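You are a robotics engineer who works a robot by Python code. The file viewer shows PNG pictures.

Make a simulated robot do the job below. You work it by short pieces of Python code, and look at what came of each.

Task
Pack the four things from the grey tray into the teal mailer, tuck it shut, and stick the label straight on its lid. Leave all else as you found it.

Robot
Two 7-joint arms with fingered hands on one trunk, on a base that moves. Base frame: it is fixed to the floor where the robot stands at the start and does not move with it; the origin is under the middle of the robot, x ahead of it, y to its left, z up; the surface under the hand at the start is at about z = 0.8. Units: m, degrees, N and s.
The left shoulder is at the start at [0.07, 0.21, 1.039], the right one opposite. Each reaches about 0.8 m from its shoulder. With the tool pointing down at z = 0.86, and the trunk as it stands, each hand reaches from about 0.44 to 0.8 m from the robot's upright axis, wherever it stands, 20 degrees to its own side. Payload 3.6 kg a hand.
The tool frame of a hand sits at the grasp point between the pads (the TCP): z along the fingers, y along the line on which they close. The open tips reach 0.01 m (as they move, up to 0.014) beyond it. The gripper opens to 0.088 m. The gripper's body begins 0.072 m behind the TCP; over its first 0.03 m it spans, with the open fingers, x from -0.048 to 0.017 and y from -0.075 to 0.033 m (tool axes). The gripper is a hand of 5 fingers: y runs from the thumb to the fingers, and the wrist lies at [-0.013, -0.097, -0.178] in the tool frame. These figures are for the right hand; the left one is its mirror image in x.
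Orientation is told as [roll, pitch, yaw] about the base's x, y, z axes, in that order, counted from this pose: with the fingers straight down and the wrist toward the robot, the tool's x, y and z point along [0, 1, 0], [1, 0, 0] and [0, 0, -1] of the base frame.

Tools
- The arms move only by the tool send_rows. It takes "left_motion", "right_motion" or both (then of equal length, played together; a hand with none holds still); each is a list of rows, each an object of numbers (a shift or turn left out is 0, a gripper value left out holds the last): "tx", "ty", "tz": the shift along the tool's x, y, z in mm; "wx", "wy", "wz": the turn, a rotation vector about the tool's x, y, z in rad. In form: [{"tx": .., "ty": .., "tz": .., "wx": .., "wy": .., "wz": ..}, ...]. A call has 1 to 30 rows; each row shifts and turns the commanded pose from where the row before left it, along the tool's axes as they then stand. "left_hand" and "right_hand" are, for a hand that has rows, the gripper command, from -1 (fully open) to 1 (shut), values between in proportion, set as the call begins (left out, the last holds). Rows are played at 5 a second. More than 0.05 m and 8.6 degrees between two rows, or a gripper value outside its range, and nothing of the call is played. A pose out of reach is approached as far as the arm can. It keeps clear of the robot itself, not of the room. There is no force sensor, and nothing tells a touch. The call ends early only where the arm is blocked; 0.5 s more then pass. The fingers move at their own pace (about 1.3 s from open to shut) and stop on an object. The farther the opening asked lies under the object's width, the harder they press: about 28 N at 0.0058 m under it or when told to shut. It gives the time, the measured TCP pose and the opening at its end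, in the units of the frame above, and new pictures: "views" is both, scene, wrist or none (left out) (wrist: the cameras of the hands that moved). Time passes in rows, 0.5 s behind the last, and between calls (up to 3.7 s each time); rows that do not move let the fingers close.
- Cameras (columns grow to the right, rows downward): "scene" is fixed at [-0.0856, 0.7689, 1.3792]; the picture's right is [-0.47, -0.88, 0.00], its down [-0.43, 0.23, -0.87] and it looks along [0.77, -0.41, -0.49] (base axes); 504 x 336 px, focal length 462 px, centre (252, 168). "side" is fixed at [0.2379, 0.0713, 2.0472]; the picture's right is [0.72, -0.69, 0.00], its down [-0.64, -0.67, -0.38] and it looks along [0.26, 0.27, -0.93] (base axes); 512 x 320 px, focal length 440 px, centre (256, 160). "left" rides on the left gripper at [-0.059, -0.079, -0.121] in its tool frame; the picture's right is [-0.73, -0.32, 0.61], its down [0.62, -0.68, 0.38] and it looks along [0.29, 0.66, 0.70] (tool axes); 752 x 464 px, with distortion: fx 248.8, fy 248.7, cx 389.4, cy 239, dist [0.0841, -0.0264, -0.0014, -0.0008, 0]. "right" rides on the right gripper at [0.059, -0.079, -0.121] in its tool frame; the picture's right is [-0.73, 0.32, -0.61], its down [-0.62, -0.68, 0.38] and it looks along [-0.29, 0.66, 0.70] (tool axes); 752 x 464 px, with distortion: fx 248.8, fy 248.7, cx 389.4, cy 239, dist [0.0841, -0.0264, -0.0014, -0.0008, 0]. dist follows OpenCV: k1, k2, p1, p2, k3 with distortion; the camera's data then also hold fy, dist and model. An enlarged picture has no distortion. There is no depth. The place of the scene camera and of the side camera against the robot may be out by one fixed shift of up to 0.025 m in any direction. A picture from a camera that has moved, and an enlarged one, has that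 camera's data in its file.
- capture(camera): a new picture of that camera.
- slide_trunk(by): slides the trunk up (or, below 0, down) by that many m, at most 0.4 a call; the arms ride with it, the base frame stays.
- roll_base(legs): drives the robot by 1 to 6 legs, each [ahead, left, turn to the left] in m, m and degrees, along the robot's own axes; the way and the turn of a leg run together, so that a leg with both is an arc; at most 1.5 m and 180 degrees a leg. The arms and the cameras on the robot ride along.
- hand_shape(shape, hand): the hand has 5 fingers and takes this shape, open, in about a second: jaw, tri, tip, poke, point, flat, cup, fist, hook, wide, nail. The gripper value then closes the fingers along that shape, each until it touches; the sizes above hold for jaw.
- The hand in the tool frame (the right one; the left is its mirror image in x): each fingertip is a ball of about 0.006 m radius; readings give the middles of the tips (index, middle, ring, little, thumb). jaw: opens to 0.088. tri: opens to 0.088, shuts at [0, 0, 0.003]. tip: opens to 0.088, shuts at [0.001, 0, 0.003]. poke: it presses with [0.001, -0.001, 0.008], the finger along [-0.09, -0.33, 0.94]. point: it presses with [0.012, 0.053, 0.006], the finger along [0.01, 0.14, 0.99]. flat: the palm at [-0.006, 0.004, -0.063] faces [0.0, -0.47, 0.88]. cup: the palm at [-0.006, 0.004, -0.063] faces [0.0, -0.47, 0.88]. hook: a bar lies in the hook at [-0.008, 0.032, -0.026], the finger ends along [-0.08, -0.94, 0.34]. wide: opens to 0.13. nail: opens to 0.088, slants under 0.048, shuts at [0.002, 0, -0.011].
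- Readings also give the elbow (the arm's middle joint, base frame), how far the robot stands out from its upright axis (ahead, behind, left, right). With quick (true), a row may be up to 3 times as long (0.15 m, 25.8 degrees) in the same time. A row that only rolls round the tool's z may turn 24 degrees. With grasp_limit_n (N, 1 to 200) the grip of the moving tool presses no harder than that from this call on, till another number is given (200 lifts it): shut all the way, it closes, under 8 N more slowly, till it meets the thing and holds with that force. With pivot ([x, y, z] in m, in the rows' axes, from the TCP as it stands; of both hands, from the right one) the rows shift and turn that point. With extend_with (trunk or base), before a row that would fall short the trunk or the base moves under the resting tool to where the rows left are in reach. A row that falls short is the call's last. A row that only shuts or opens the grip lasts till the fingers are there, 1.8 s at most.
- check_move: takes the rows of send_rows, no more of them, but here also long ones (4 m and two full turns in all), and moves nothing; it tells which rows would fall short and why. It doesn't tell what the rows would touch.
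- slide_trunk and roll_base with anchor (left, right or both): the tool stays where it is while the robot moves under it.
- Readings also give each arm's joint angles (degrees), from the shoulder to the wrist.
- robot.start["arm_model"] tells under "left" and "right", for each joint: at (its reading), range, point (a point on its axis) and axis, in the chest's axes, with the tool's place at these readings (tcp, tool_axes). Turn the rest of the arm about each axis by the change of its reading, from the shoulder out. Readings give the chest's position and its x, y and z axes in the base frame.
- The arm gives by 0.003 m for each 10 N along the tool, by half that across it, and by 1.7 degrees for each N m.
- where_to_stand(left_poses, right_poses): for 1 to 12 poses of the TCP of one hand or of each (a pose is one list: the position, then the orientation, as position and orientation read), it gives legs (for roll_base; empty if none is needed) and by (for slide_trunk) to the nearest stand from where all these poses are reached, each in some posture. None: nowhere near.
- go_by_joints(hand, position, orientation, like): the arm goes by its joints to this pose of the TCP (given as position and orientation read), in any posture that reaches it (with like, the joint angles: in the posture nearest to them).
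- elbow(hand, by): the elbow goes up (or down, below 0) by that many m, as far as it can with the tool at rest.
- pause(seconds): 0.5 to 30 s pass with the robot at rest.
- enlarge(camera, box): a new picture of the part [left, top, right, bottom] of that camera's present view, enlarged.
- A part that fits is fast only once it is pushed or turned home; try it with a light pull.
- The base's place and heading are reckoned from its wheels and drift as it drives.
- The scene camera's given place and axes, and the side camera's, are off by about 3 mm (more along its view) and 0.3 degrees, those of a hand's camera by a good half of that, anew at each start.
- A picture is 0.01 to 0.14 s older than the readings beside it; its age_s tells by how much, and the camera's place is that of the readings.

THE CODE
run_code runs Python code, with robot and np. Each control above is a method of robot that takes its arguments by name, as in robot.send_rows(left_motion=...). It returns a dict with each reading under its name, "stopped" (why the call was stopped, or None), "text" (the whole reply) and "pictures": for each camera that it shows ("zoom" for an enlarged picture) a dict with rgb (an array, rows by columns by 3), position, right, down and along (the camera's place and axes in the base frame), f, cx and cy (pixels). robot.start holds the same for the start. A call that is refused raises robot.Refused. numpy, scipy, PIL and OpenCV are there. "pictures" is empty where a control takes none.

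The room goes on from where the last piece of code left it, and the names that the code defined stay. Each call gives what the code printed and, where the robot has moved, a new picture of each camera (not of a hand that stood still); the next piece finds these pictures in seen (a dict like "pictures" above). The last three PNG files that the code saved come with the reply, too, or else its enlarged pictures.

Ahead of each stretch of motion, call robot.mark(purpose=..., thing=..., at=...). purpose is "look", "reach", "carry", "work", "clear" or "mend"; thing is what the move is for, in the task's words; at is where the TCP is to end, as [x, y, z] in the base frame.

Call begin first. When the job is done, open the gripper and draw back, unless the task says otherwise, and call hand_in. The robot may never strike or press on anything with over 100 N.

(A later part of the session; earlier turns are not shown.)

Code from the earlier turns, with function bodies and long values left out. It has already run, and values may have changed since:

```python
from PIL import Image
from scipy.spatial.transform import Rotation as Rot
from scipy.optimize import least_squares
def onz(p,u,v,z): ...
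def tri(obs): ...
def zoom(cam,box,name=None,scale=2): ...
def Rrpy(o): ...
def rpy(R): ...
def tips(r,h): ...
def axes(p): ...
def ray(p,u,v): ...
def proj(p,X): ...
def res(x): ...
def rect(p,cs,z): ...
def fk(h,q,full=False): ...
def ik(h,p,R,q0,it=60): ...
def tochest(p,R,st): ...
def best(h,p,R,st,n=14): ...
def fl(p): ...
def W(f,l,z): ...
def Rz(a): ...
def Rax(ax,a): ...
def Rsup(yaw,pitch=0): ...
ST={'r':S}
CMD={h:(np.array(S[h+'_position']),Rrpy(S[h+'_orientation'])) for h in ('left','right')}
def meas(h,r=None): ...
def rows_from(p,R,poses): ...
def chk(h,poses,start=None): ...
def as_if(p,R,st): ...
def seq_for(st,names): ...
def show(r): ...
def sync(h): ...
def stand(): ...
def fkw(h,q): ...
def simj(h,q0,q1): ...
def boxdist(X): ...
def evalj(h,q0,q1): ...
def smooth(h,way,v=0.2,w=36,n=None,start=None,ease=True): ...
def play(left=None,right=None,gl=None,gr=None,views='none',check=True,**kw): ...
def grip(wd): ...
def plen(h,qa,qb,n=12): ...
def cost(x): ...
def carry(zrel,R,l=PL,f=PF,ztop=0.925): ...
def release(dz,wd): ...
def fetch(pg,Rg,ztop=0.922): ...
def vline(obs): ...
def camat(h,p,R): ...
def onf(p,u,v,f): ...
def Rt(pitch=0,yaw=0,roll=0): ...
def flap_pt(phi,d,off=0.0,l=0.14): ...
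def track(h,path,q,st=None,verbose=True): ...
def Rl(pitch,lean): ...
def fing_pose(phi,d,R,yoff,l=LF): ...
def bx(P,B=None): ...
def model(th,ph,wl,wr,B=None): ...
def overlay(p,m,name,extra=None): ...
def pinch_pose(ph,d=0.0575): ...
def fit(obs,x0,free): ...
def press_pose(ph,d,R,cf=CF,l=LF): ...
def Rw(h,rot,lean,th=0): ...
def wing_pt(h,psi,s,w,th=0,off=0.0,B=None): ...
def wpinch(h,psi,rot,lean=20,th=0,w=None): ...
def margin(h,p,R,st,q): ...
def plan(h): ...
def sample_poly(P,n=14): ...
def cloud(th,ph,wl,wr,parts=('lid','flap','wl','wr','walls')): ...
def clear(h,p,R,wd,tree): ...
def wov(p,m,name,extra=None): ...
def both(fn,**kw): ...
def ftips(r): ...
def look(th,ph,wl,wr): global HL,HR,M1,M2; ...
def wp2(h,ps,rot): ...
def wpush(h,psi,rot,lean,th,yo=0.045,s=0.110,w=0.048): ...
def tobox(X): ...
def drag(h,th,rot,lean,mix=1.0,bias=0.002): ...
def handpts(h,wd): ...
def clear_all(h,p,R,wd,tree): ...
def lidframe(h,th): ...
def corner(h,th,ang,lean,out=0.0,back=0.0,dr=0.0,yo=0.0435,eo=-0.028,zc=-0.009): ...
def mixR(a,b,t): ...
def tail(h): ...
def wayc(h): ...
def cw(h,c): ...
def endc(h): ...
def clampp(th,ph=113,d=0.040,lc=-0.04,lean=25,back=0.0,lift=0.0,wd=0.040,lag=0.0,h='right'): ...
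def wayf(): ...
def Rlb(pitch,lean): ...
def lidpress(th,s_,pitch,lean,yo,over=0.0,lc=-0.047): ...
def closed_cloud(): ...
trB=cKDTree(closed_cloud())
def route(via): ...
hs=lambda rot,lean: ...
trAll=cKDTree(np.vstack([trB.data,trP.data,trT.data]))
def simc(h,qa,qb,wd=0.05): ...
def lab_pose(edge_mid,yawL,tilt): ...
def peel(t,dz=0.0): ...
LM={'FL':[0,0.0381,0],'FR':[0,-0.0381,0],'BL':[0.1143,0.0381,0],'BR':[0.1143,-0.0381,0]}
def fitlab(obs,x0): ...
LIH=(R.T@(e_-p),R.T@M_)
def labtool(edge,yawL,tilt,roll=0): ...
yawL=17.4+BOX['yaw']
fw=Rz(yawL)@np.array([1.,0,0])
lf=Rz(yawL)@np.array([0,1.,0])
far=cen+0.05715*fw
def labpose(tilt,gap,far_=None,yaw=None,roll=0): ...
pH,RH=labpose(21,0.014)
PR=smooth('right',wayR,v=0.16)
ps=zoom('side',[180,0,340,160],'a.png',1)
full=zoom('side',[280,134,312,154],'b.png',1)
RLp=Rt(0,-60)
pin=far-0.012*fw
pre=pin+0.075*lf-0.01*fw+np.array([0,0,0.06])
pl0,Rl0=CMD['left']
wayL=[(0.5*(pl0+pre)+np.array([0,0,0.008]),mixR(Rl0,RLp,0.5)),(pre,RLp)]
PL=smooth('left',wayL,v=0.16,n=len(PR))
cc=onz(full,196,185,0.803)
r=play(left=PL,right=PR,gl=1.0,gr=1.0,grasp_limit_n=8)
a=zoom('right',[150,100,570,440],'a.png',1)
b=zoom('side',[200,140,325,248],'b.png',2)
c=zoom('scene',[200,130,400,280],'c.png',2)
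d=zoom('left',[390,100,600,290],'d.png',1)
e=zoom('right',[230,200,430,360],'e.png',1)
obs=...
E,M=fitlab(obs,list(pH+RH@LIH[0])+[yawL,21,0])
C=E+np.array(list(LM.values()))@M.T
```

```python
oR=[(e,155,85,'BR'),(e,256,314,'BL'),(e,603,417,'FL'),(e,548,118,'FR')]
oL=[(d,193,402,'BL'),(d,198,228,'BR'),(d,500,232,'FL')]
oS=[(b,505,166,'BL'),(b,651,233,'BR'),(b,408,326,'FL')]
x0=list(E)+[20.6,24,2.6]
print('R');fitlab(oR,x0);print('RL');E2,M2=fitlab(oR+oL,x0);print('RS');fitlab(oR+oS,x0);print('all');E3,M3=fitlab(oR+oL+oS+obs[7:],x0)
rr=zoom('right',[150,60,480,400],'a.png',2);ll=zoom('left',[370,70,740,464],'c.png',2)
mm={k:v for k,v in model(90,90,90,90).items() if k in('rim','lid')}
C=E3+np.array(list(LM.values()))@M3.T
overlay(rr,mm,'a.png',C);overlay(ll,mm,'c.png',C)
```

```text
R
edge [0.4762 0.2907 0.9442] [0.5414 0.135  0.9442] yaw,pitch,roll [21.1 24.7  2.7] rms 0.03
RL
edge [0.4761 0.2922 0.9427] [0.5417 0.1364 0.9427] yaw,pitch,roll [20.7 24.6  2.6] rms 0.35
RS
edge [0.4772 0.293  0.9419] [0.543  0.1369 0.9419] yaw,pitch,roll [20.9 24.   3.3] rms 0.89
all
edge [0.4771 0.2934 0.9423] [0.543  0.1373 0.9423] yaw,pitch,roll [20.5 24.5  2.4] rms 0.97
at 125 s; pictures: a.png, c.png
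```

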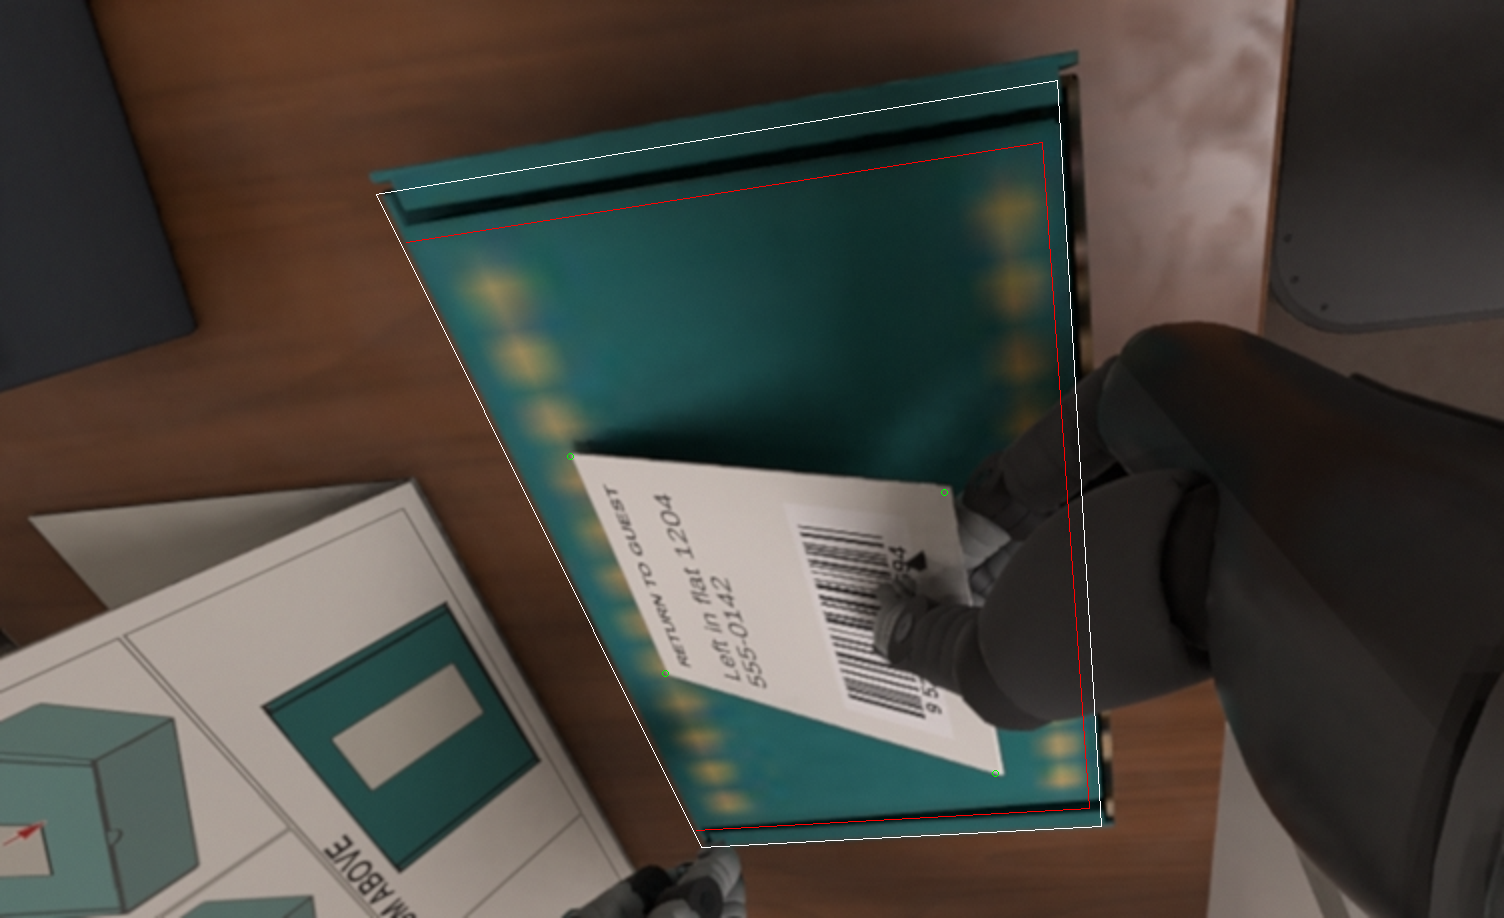

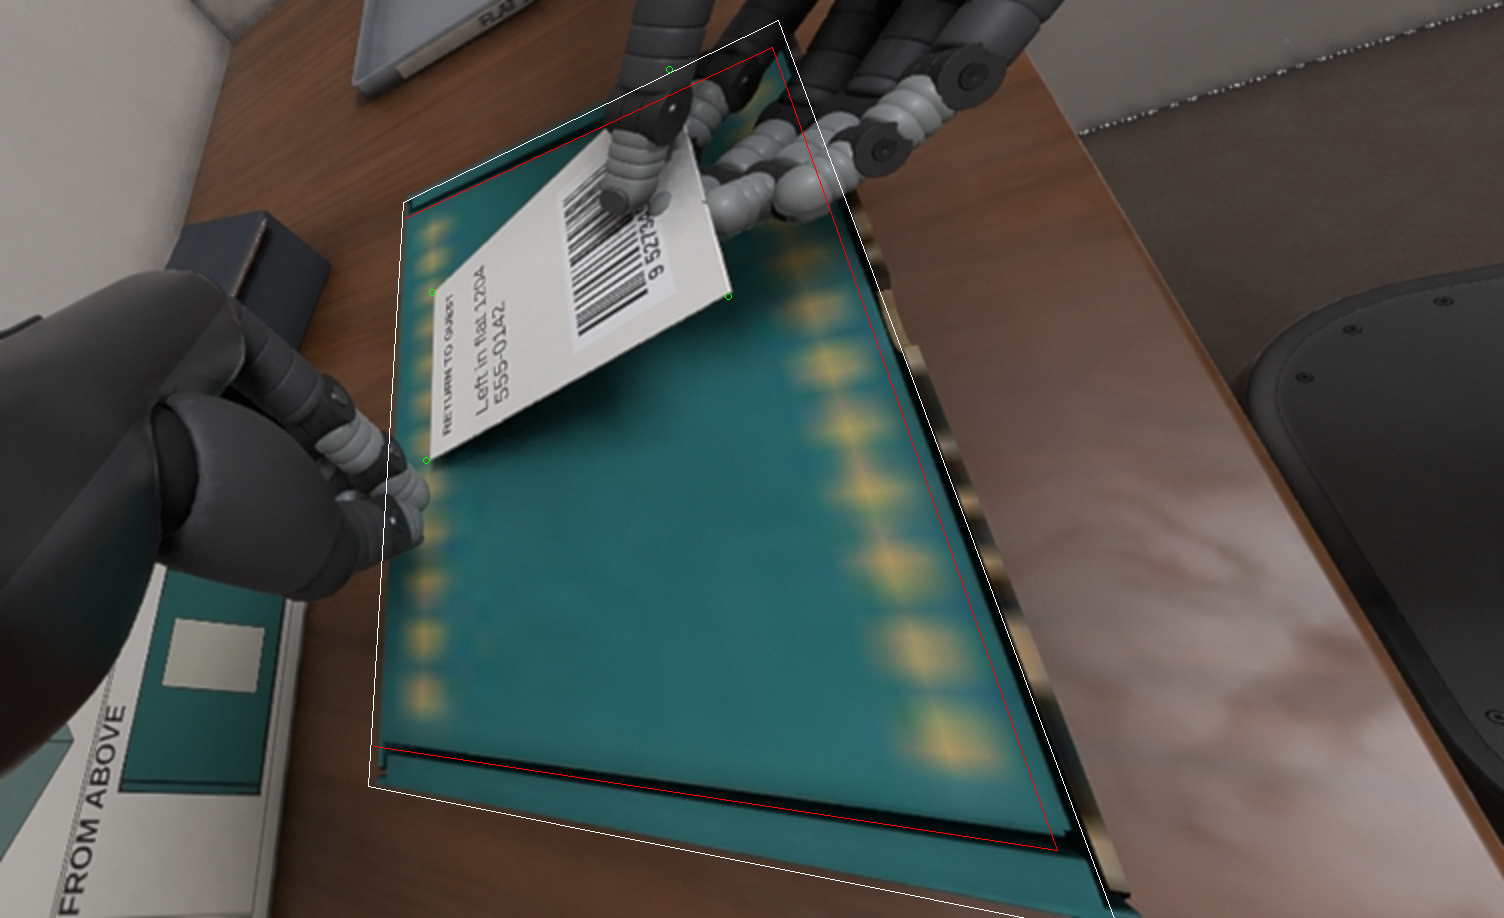

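```python
def fitrim(obs,freez=True):
    Cn={'BR':[0.0795,-0.1237],'FR':[-0.0795,-0.1237],'BL':[0.0795,0.1237],'FL':[-0.0795,0.1237]}
    def f(x):
        out=[]
        for p,u,v,k in obs:
            o,dd=ray(p,u,v);P=np.array([x[0],x[1],x[2] if freez else 0.886])+Rz(x[3])@np.array([Cn[k][0]*x[4],Cn[k][1],0])
            out+=list(np.cross(P-o,dd)*1000)
        return out+[(x[4]-1)*10,(x[2]-0.886)*1]
    s=least_squares(f,list(bx([-0.078,0,0])[0])+[yawL,1.0],x_scale=[.001]*3+[1,.01]);print(fl(s.x[:3]).round(4),'yaw',s.x[3].round(2),'depth',(0.159*s.x[4]).round(4),'rms',np.sqrt(np.mean(s.fun**2)).round(2));return s.x
rR=[(rr,370,174,'BR'),(rr,1078,51,'FR'),(rr,703,847,'BL'),(rr,1113,823,'FL')]
rL=[(ll,405,201,'BR'),(ll,373,785,'BL')]
rS=[(b,809,264,'BR'),(b,177,322,'FL')]
xr=fitrim(rR);xa=fitrim(rR+rL+rS);xs=fitrim(rS,False)
print('nominal',fl(bx([-0.078,0,0])[0]),yawL)
for nm,(EE,MM) in (('RL',(E2,M2)),('all',(E3,M3))):
    C=EE+np.array(list(LM.values()))@MM.T;print(nm,[fl(x).round(4).tolist() for x in C])
```

```text
[0.5882 0.1544 0.8883] yaw 18.58 depth 0.1603 rms 0.17
[0.5897 0.1566 0.8868] yaw 18.63 depth 0.1609 rms 1.16
[0.5923 0.1577 0.886 ] yaw 17.87 depth 0.1629 rms 0.09
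nominal [0.5915 0.1589 0.886 ] 18.538899999999998
RL [[0.5402, 0.1745, 0.9443], [0.5432, 0.0984, 0.9412], [0.644, 0.1805, 0.8967], [0.647, 0.1044, 0.8936]]
all [[0.5416, 0.1753, 0.9438], [0.5444, 0.0992, 0.9409], [0.6455, 0.181, 0.8964], [0.6483, 0.1049, 0.8936]]
at 125 s; pictures: none, as the robot has not moved
```

```python
ER,MR=fitlab(oR,x0)
farR=ER+MR@np.array([0.1143,0,0])
yawB=xr[3];fw=Rz(yawB)@np.array([1.,0,0]);lf=Rz(yawB)@np.array([0,1.,0])
farT=xr[:3]+0.0565*fw-0.0196*lf
MT=Rz(yawB+0.1)@Rax([0,1,0],24.5)
dR=MT@MR.T
pc,Rc=CMD['right']
def rp(dz): return (farT+np.array([0,0,dz])+dR@(pc-farR),dR@Rc)
print('shift',fl(farT-farR)*1000,'turn',np.degrees(Rot.from_matrix(dR).as_rotvec()))
pT,RT=rp(-0.003);print(clear_all('right',pT,RT,0,trB),clear_all('right',pT,RT,0.008,trB))
PR=smooth('right',[(*rp(0.004),0.02),(pT,RT,0.015)],n=5)
# left: index ball 10 mm from the far edge, label's middle line
farW=far.copy();farW[:2]=(xa[:3]+0.0565*fw-0.0196*lf)[:2];farW[2]=0.8865
pm,Rm=meas('left');ti=tips(ST['r'],'left');off=0.5*(ti[0]+ti[4])-CMD['left'][0];print('off',fl(off))
def lp(s,h,side=0.0): return farW-s*fw+side*lf+np.array([0,0,h])-off
PL=smooth('left',[(lp(0.013,0.040,0.025),RLp,0.12),(lp(0.011,0.020,0.0),RLp,0.06),(lp(0.011,0.0088),RLp,0.025)],n=9)
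for p,R in PL: print(fl(p))
robot.mark(purpose='carry',thing='the label',at=[float(x) for x in pT])
r=play(left=PL,right=PR,gl=1.0,gr=1.0)
ftips(r)
e=zoom('right',[200,170,460,390],'a.png',1)
d=zoom('left',[370,120,640,400],'c.png',1)
b=zoom('side',[200,140,325,248],'b.png',2)
```

```text
edge [0.4762 0.2907 0.9442] [0.5414 0.135  0.9442] yaw,pitch,roll [21.1 24.7  2.7] rms 0.03
shift [ 0.0269 -5.7788 -8.2384] turn [-2.2972 -1.0002 -1.2905]
{'index': 20, 'middle': 12, 'ring': 17} {'index': 18, 'middle': 11, 'ring': 15, 'little': 28}
off [-0.0047 -0.001  -0.0025]
[0.6282 0.2051 0.9433]
[0.6339 0.1826 0.9367]
[0.6376 0.1653 0.9297]
[0.6391 0.1529 0.9224]
[0.64   0.1429 0.9151]
[0.6403 0.1389 0.9087]
[0.6403 0.1389 0.9035]
[0.6403 0.1389 0.8992]
[0.6403 0.1389 0.8978]
t 127.2 stopped None base [-0.0134, 0.1119, 17.8] chest z 1.0469
left [0.5676, 0.3237, 0.902] [0.6384 0.1392 0.902 ] [0.2, -0.2, -42.8] w 0.0 q [85.1, 23.3, -75.1, 71.1, 90.4, -64.5, -15.2] elb [0.3776 0.4157 1.029 ]
right [0.49, 0.2905, 0.9247] [0.5544 0.1307 0.9247] [3.2, 65.1, -121.7] w 0.0002 q [100.8, 27.2, -95.0, 108.0, -102.1, 67.7, 46.9] elb [ 0.3718 -0.2164  1.0974]
left err [-1.8933  0.2174  4.2405] 0.35
right err [ 0.2383  0.295  -0.3767] 0.15
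left [[0.6349, 0.1352, 0.8994], [0.6473, 0.1431, 0.8993], [0.6603, 0.1485, 0.9016], [0.6726, 0.1529, 0.9121], [0.6375, 0.1426, 0.8999]]
right [[0.5584, 0.1277, 0.9184], [0.5501, 0.1399, 0.9221], [0.5395, 0.1483, 0.9245], [0.5262, 0.1529, 0.9277], [0.5584, 0.1324, 0.928]]
at 127 s; pictures: scene, right, left, side, a.png, c.png, b.png
```

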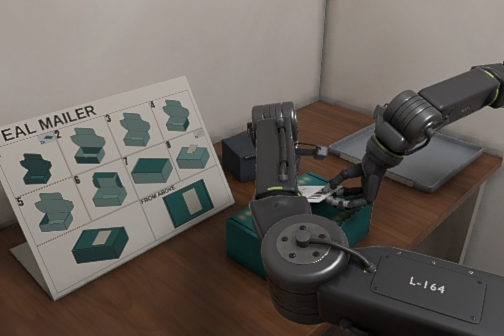

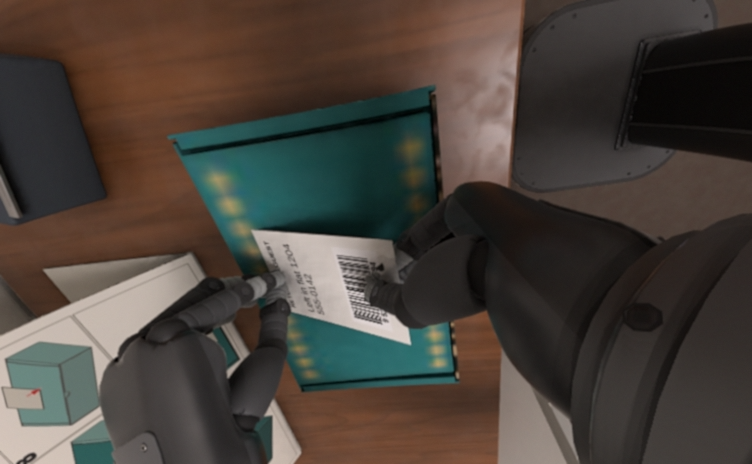

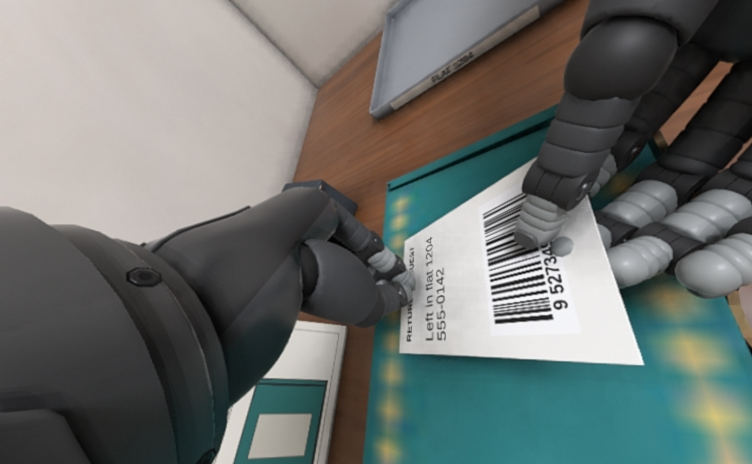

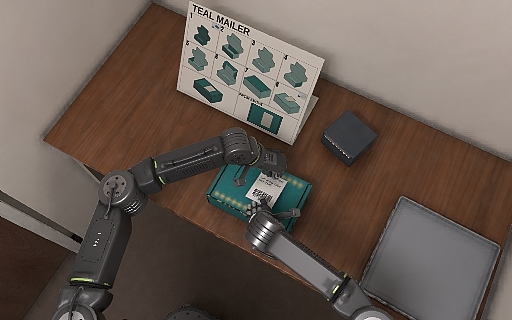

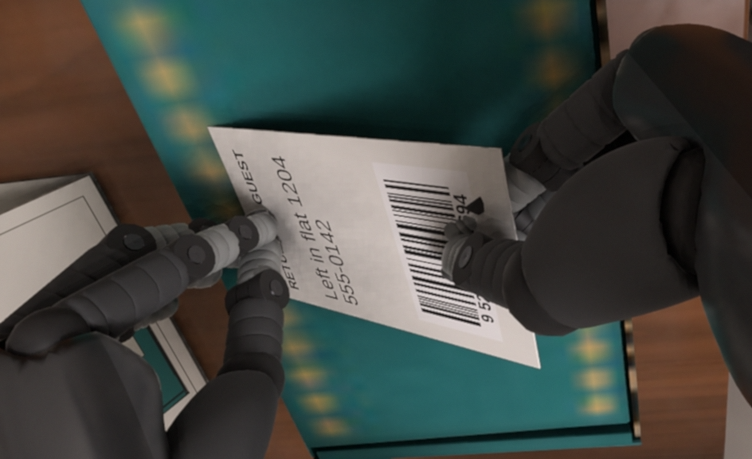

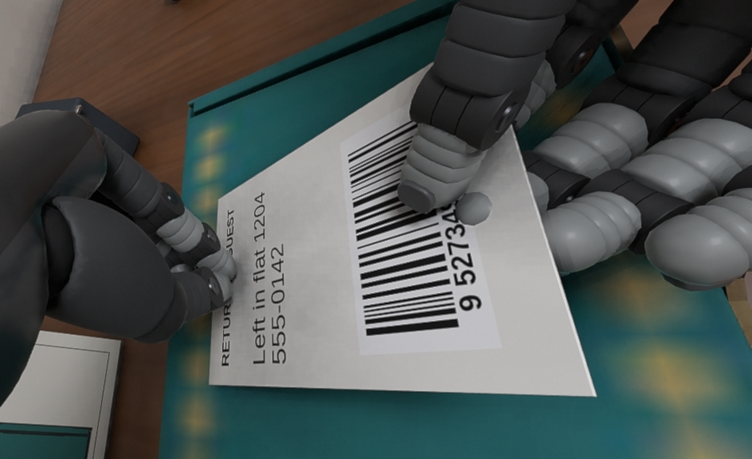

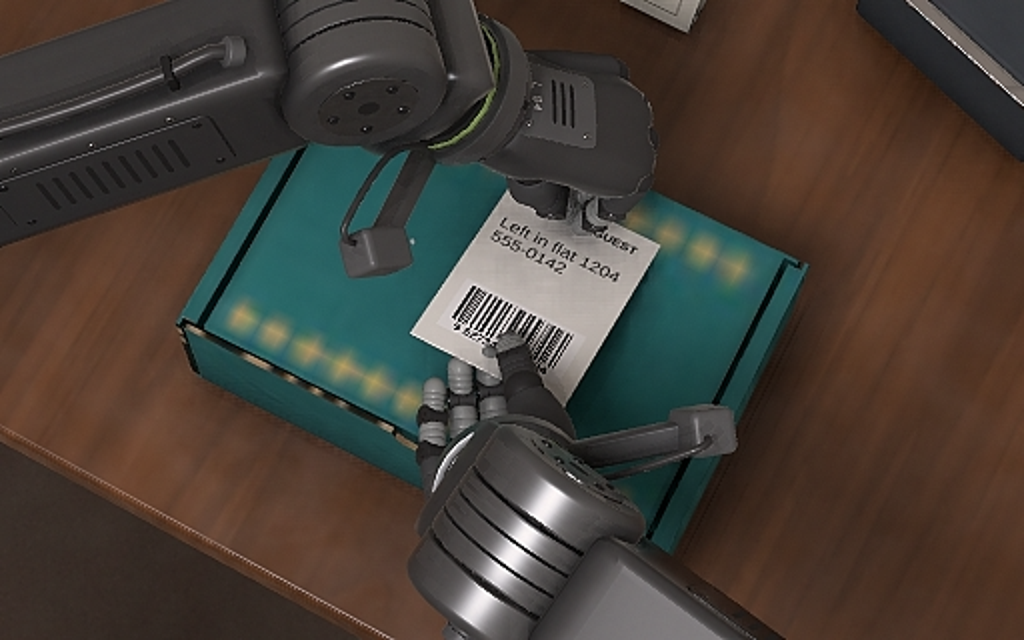

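```python
oR=[(e,208,126,'BR'),(e,540,368,'FL'),(e,501,149,'FR')]
oL=[(d,209,385,'BL'),(d,219,199,'BR'),(d,596,396,'FL')]
oS=[(b,660,246,'BR'),(b,412,334,'FL')]
x0=list(ER)+[18.6,23,0]
print('R');fitlab(oR,x0);print('L');fitlab(oL,x0);print('RL');E2,M2=fitlab(oR+oL,x0);print('all');E3,M3=fitlab(oR+oL+oS,x0)
for nm,(EE,MM) in (('RL',(E2,M2)),('all',(E3,M3))):
    C=EE+np.array(list(LM.values()))@MM.T;print(nm,[fl(x).round(4).tolist() for x in C],'far edge yaw',np.degrees(np.arctan2(*(C[2]-C[3])[[1,0]]))-90)
```

```text
R
edge [0.4774 0.2905 0.9322] [0.5424 0.1345 0.9322] yaw,pitch,roll [18.1 23.5 -0.1] rms 0.0
L
edge [0.4769 0.2931 0.9342] [0.5427 0.1371 0.9342] yaw,pitch,roll [18.2 24.6  0. ] rms 0.0
RL
edge [0.4771 0.2924 0.9298] [0.5427 0.1363 0.9298] yaw,pitch,roll [18.1 23.   0.1] rms 0.44
all
edge [0.4777 0.2924 0.9302] [0.5433 0.1362 0.9302] yaw,pitch,roll [18.2 23.2  0.3] rms 0.64
RL [[0.5423, 0.1744, 0.9298], [0.5431, 0.0982, 0.9297], [0.6475, 0.1757, 0.8852], [0.6484, 0.0995, 0.8851]] far edge yaw 18.049574343554823
all [[0.5429, 0.1743, 0.9305], [0.5438, 0.0981, 0.93], [0.6479, 0.1758, 0.8854], [0.6488, 0.0996, 0.8849]] far edge yaw 18.116138064933352
at 127 s; pictures: none, as the robot has not moved
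```

```python
pc,Rc=CMD['right'];pl,Rlc=CMD['left']
Z=np.array([0,0,1.])
PR=[(pc,Rc)]+smooth('right',[(pc-0.014*fw-0.003*Z,Rc,0.035),(pc-0.030*fw-0.004*Z,Rc,0.04),(pc-0.055*fw+0.004*Z-0.004*lf,Rc,0.08)],n=7)
for p,R in PR: print(fl(p),clear_all('right',p,R,0.010,trB))
dz=[0,0.0,0.0003,0.001,0.002,0.0035,0.0045,0.005]
PL=[(pl-k*Z,Rlc) for k in dz]
robot.mark(purpose='work',thing='the label',at=[float(x) for x in PR[-1][0]])
r=play(left=PL,right=PR,gl=1.0,gr=grip(0.010))
ftips(r)
e=zoom('right',[150,130,470,420],'a.png',1)
d=zoom('left',[370,120,680,440],'c.png',1)
b=zoom('side',[200,140,325,248],'b.png',2)
```

```text
[0.5542 0.1304 0.9251] {'index': 18, 'middle': 10, 'ring': 15, 'little': 27}
[0.5518 0.1303 0.9243] {'index': 17, 'middle': 10, 'ring': 15, 'little': 26}
[0.5452 0.1302 0.9228] {'index': 16, 'middle': 8, 'ring': 16, 'little': 24}
[0.538  0.1301 0.9218] {'index': 15, 'middle': 10, 'ring': 16, 'little': 24}
[0.5306 0.13   0.9212] {'index': 15, 'middle': 12, 'ring': 17, 'little': 26}
[0.5207 0.1294 0.9215] {'index': 17, 'middle': 15, 'ring': 19}
[0.5061 0.1267 0.9263] {'index': 22, 'middle': 24}
[0.4993 0.1253 0.9291] {'index': 27, 'middle': 30}
t 130.1 stopped None base [-0.0134, 0.1119, 17.8] chest z 1.0457
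left [0.5672, 0.323, 0.8951] [0.6378 0.1386 0.8951] [0.2, -0.1, -42.9] w 0.0 q [84.7, 23.1, -75.2, 71.0, 90.1, -64.3, -15.2] elb [0.3793 0.4165 1.0263]
right [0.4382, 0.268, 0.9297] [0.4983 0.1247 0.9297] [3.4, 65.1, -121.6] w 0.0086 q [105.4, 29.8, -97.1, 120.2, -102.4, 68.2, 56.8] elb [ 0.3605 -0.2258  1.1153]
left err [-2.4843 -0.331   2.3405] 0.37
right err [-1.0135 -0.5558  0.6233] 0.21
left [[0.6343, 0.1347, 0.8925], [0.6467, 0.1425, 0.8924], [0.6597, 0.1479, 0.8947], [0.672, 0.1523, 0.9052], [0.6369, 0.1421, 0.893]]
right [[0.5003, 0.1197, 0.9195], [0.4917, 0.1317, 0.9175], [0.4803, 0.1396, 0.9183], [0.4657, 0.1433, 0.9213], [0.5042, 0.1301, 0.9389]]
at 130 s; pictures: scene, right, left, side, a.png, c.png, b.png
```

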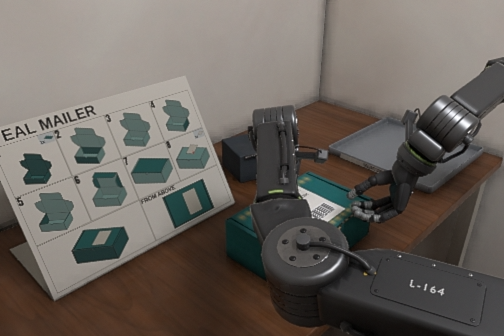

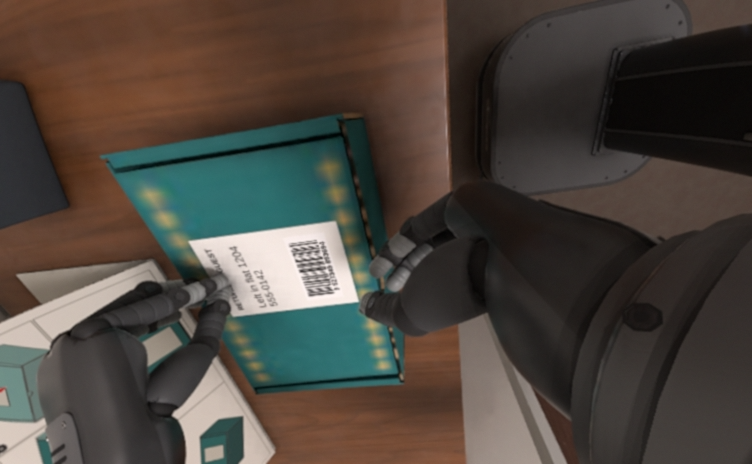

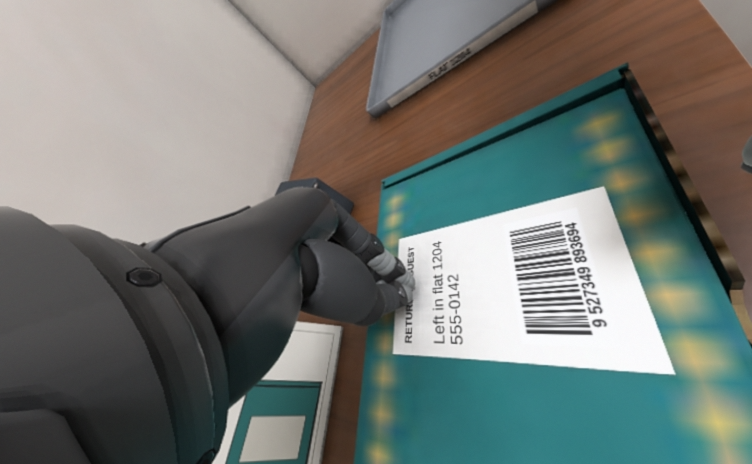

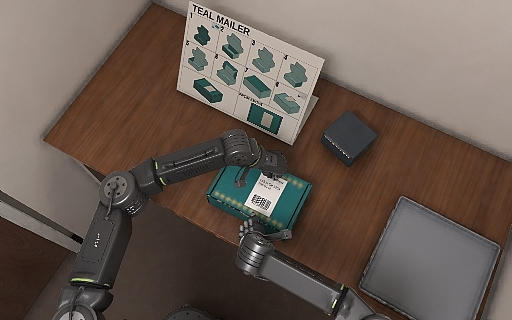

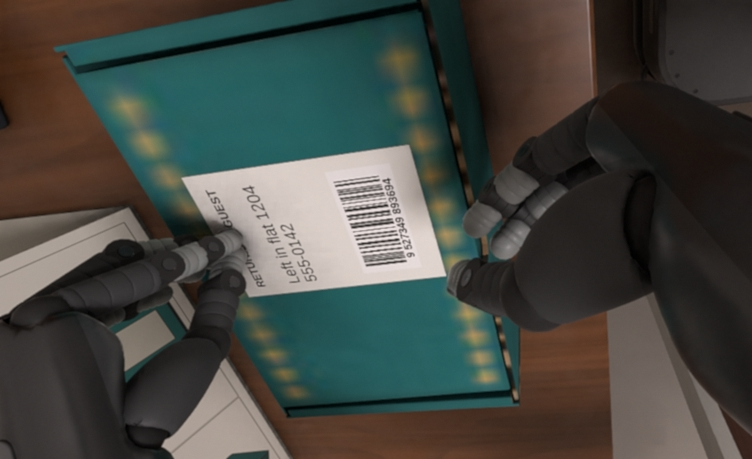

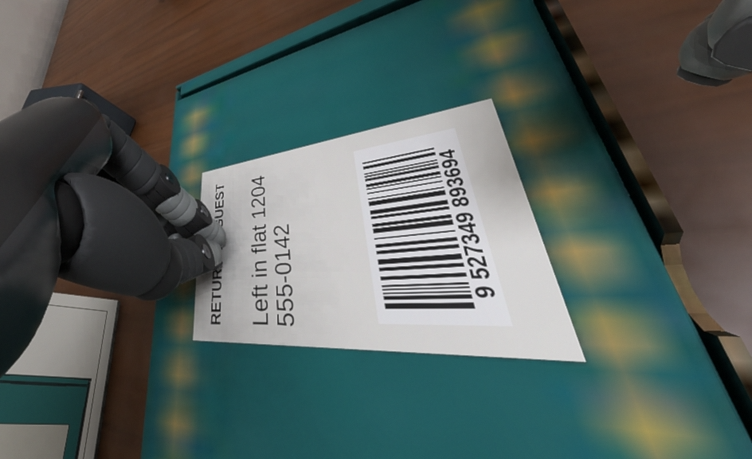

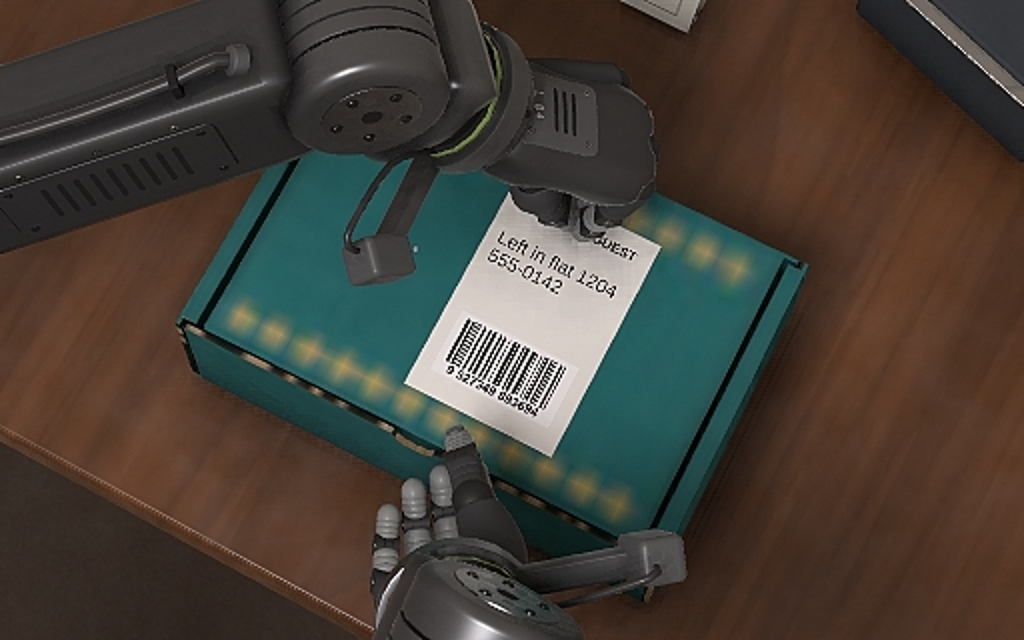

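```python
def labrel(p,lab,rim,z=0.8865):
    Lc=np.array([onz(p,u,v,z) for u,v in lab]);Rc_=np.array([onz(p,u,v,z) for u,v in rim]);return Lc,Rc_
oR=[(e,182,178,'BR'),(e,445,276,'FL'),(e,409,145,'FR')]
oL=[(d,193,340,'BL'),(d,202,172,'BR'),(d,586,362,'FL'),(d,492,98,'FR')]
oS=[(b,661,247,'BR'),(b,404,382,'FL'),(b,553,456,'FR')]
x0=list(W(0.533,0.136,0.887))+[18.2,0,0]
EL,ML=fitlab(oL,x0);E3,M3=fitlab(oR+oL+oS,x0)
labc=E3+M3@np.array([0.05715,0,0]);print('centre',fl(labc))
pl,Rlc=CMD['left'];pc,Rc=CMD['right']
ti=tips(ST['r'],'left');offxy=(ti[0]+ti[1]+ti[4])/3-pl;offxy[2]=0
def dp(s,z,side=0): 
    q=labc+s*fw+side*lf-offxy;q[2]=z;return q
def dab(p_from,p_to,zup=0.905):
    a_=p_from.copy();a_[2]=zup-0.003;m_=0.5*(p_from+p_to);m_[2]=zup+0.002;b_=p_to.copy();b_[2]=zup-0.003
    return smooth('left',[(a_,Rlc,0.05),(m_,Rlc,0.1),(b_,Rlc,0.1),(p_to,Rlc,0.035)],start=(p_from,Rlc),n=6)+[(p_to,Rlc)]*2
d1=dp(0.0,0.8895);d2=dp(-0.041,0.8885)
PL=dab(pl,d1)+dab(d1,d2)[:-1]
pRend=W(0.47,-0.05,1.0);RRend=Rz(-4)@Rc
PR=smooth('right',[(pc-0.012*fw-0.03*lf+0.03*Z,Rc),(pRend,RRend)],n=9)
print(chk('left',PL));print(chk('right',PR))
for i,(p,R) in enumerate(PL):
    pr,Rr=PR[min(i,len(PR)-1)];wd=min(0.088,0.01+0.0135*(i+2))
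    A,ra,_=handpts('left',0);B,rb,_=handpts('right',wd);A=p+A@R.T;B=pr+B@Rr.T
    D=np.linalg.norm(A[:,None]-B[None],axis=2)-ra[:,None]-rb[None]
    print(fl(p),fl(pr),clear_all('right',pr,Rr,wd,trAll),round(D.min(),3))
```

```text
edge [0.4677 0.2874 0.8832] [0.5322 0.1344 0.8832] yaw,pitch,roll [18.4 -1.  -0.5] rms 0.04
edge [0.4689 0.2883 0.8847] [0.5337 0.1349 0.8847] yaw,pitch,roll [18.3  0.2 -1. ] rms 0.81
centre [0.5908 0.1358 0.8845]
every row is in reach
left fingertips at the last pose, as now bent (base frame): [[0.482, 0.287, 0.884], [0.49, 0.298, 0.884], [0.501, 0.307, 0.887], [0.512, 0.315, 0.898], [0.481, 0.295, 0.885]]
every row is in reach
right fingertips at the last pose, as now bent (base frame): [[0.466, 0.088, 0.989], [0.455, 0.098, 0.988], [0.443, 0.103, 0.989], [0.427, 0.103, 0.992], [0.468, 0.099, 1.01]]
[0.6403 0.1389 0.8978] [0.4966 0.119  0.9367] {'index': 25} 0.065
[0.6325 0.1383 0.9052] [0.4903 0.1023 0.9541] {} 0.063
[0.6058 0.1361 0.9061] [0.4844 0.0827 0.9656] {} 0.061
[0.5918 0.1349 0.9004] [0.4795 0.0615 0.9756] {} 0.074
[0.5918 0.1349 0.8931] [0.4757 0.0387 0.9846] {} 0.096
[0.5918 0.1349 0.8895] [0.4729 0.0144 0.9919] {} 0.122
[0.5918 0.1349 0.8895] [ 0.4711 -0.0118  0.9972] {} 0.149
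[0.5918 0.1349 0.8895] [ 0.4702 -0.0388  0.9998] {} 0.175
[0.5918 0.1349 0.8947] [ 0.47 -0.05  1.  ] {} 0.182
[0.5895 0.1349 0.9038] [ 0.47 -0.05  1.  ] {} 0.178
[0.5633 0.1344 0.9062] [ 0.47 -0.05  1.  ] {} 0.164
[0.5508 0.1341 0.8996] [ 0.47 -0.05  1.  ] {} 0.161
[0.5508 0.1341 0.892 ] [ 0.47 -0.05  1.  ] {} 0.164
[0.5508 0.1341 0.8885] [ 0.47 -0.05  1.  ] {} 0.166
[0.5508 0.1341 0.8885] [ 0.47 -0.05  1.  ] {} 0.166
at 130 s; pictures: scene, side
```

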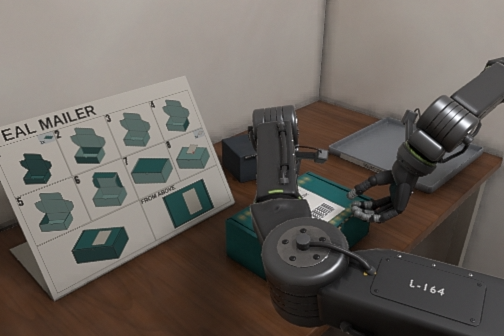

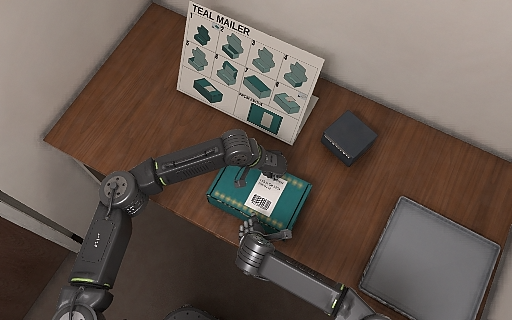

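```python
robot.mark(purpose='work',thing='the label',at=[float(x) for x in d2])
r=play(left=PL,right=PR,gl=1.0,gr=-1.0)
ftips(r)
e=zoom('right',[130,170,520,464],'a.png',1)
d=zoom('left',[230,100,620,440],'c.png',1)
b=zoom('side',[200,140,325,248],'b.png',2)
```

```text
t 133.3 stopped None base [-0.0134, 0.1119, 17.8] chest z 1.0507
left [0.4849, 0.2922, 0.892] [0.5501 0.1338 0.892 ] [0.3, -0.2, -42.9] w 0.0 q [82.5, 33.8, -76.7, 98.7, 82.6, -62.7, 3.7] elb [0.3579 0.4657 1.0203]
right [0.4627, 0.0924, 1.0014] [ 0.4692 -0.0502  1.0014] [3.0, 65.2, -126.0] w 0.0813 q [122.6, 64.2, -101.1, 132.6, -84.6, 71.5, 35.9] elb [ 0.2265 -0.364   1.1308]
left err [-0.7385 -0.2824  3.5   ] 0.47
right err [-0.8416 -0.1944  1.4   ] 0.18
left [[0.5459, 0.1301, 0.8894], [0.5587, 0.1376, 0.8896], [0.572, 0.1431, 0.8916], [0.5843, 0.1475, 0.9022], [0.5493, 0.1376, 0.891]]
right [[0.4577, -0.0652, 0.9567], [0.4483, -0.0527, 0.9541], [0.4394, -0.0438, 0.9551], [0.4212, -0.0398, 0.9653], [0.4872, -0.0372, 1.0467]]
at 136 s; pictures: scene, right, left, side, a.png, c.png, b.png
```

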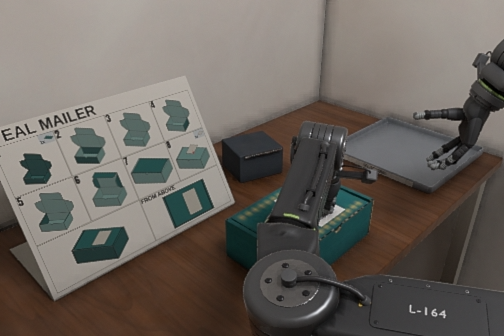

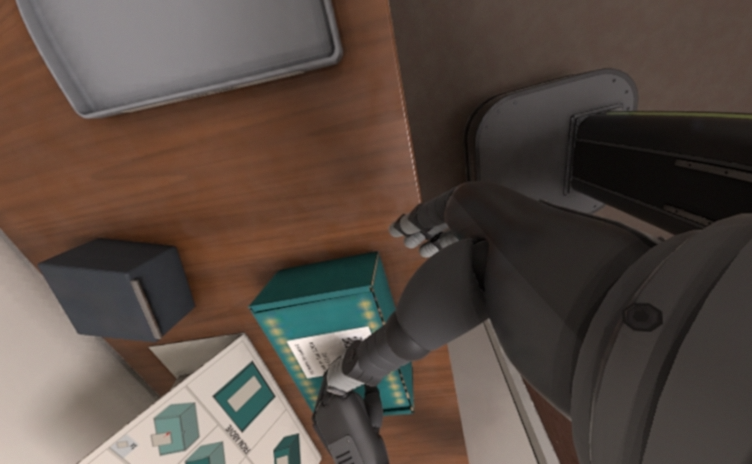

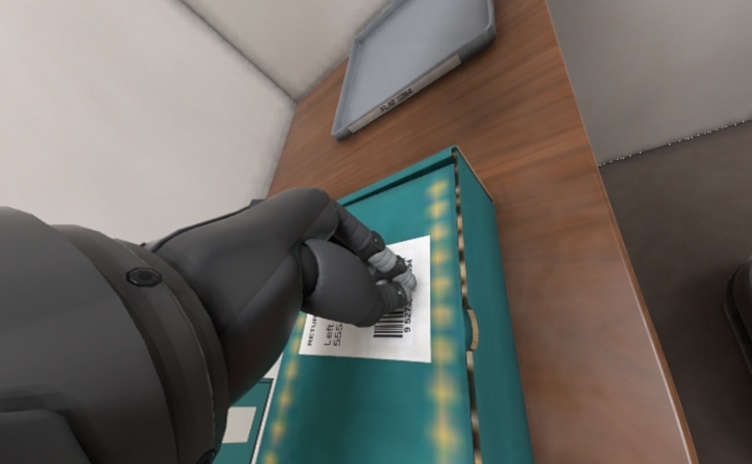

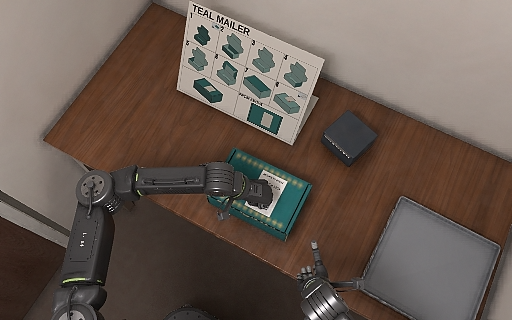

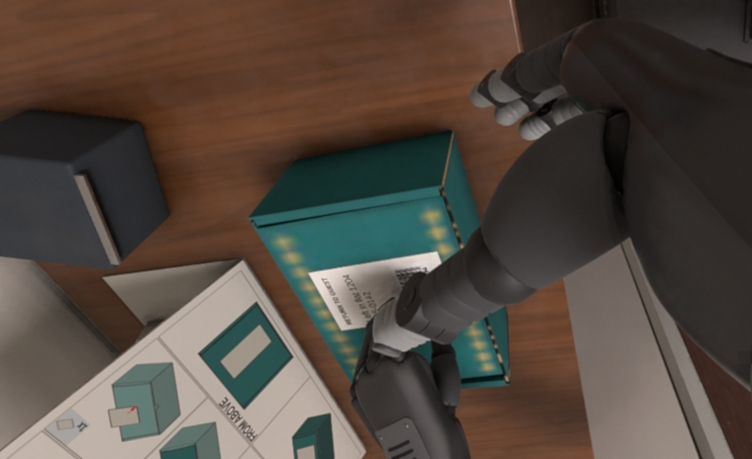

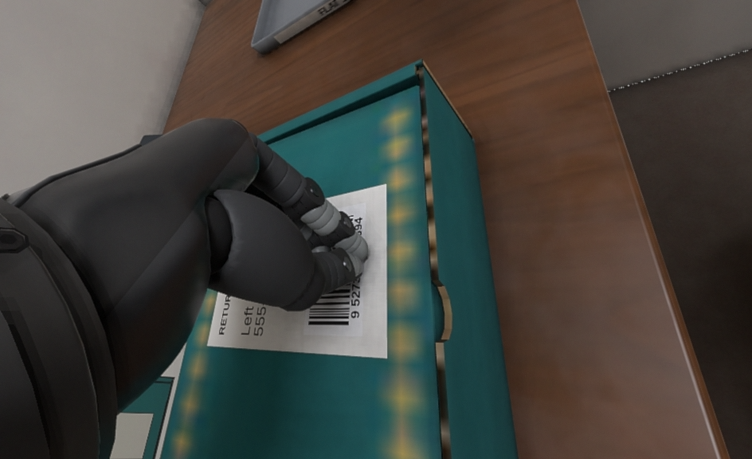

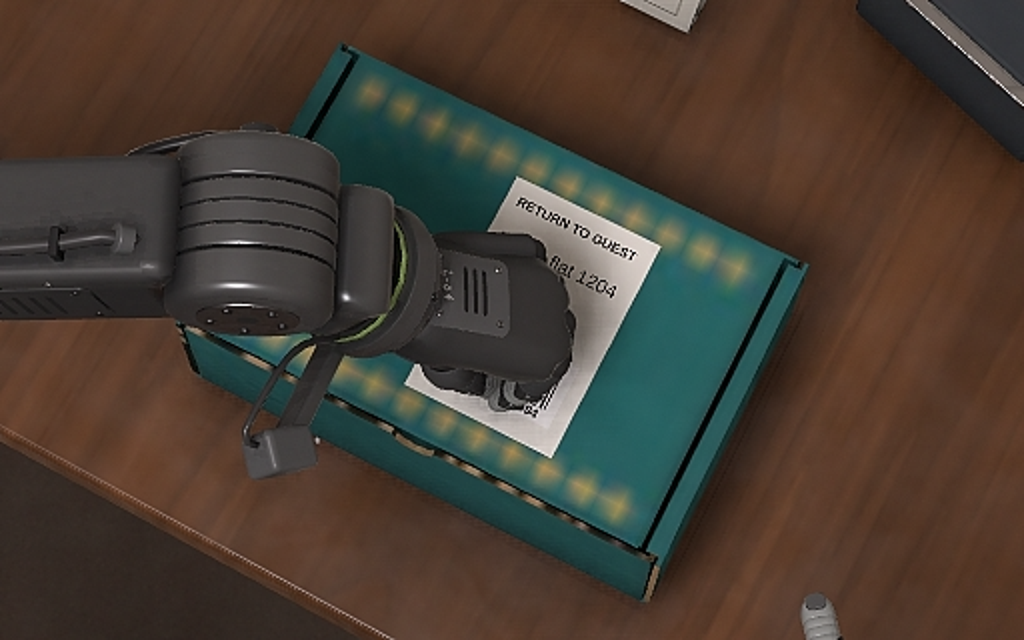

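```python
b0,d0=b,d
pl,Rlc=CMD['left']
q0=pl.copy();q0[2]=0.8912
PL=[(q0,Rlc)]+[(q0+s*fw,Rlc) for s in (0.003,0.008,0.012,0.014)]
robot.mark(purpose='work',thing='the label',at=[float(x) for x in PL[-1][0]])
r=play(left=PL,gl=1.0)
ftips(r)
d=zoom('left',[230,100,620,440],'c.png',1)
b=zoom('side',[200,140,325,248],'b.png',2)
Image.fromarray(((b0['rgb'].astype(float)+b['rgb'])/2).astype(np.uint8)).save('a.png')
```

```text
t 138.8 stopped None base [-0.0134, 0.1119, 17.8] chest z 1.0505
left [0.4956, 0.2955, 0.8928] [0.5613 0.1338 0.8928] [0.1, 0.0, -42.9] w 0.0 q [82.6, 32.4, -76.3, 95.0, 83.8, -63.1, 1.0] elb [0.3568 0.4629 1.0197]
right [0.4629, 0.0924, 1.0015] [ 0.4693 -0.0503  1.0015] [2.8, 65.1, -126.0] w 0.0813 q [122.6, 64.2, -101.1, 132.6, -84.5, 71.5, 35.9] elb [ 0.2265 -0.364   1.1308]
left err [-3.5383 -0.6208  1.6   ] 0.32
left [[0.5571, 0.1301, 0.8902], [0.5699, 0.1375, 0.8903], [0.5832, 0.143, 0.8923], [0.5955, 0.1474, 0.9029], [0.5605, 0.1376, 0.8918]]
right [[0.4579, -0.0653, 0.9568], [0.4484, -0.0528, 0.9542], [0.4395, -0.0439, 0.9553], [0.4213, -0.04, 0.9655], [0.4875, -0.0372, 1.0468]]
at 140 s; pictures: scene, left, side, c.png, b.png, a.png
```

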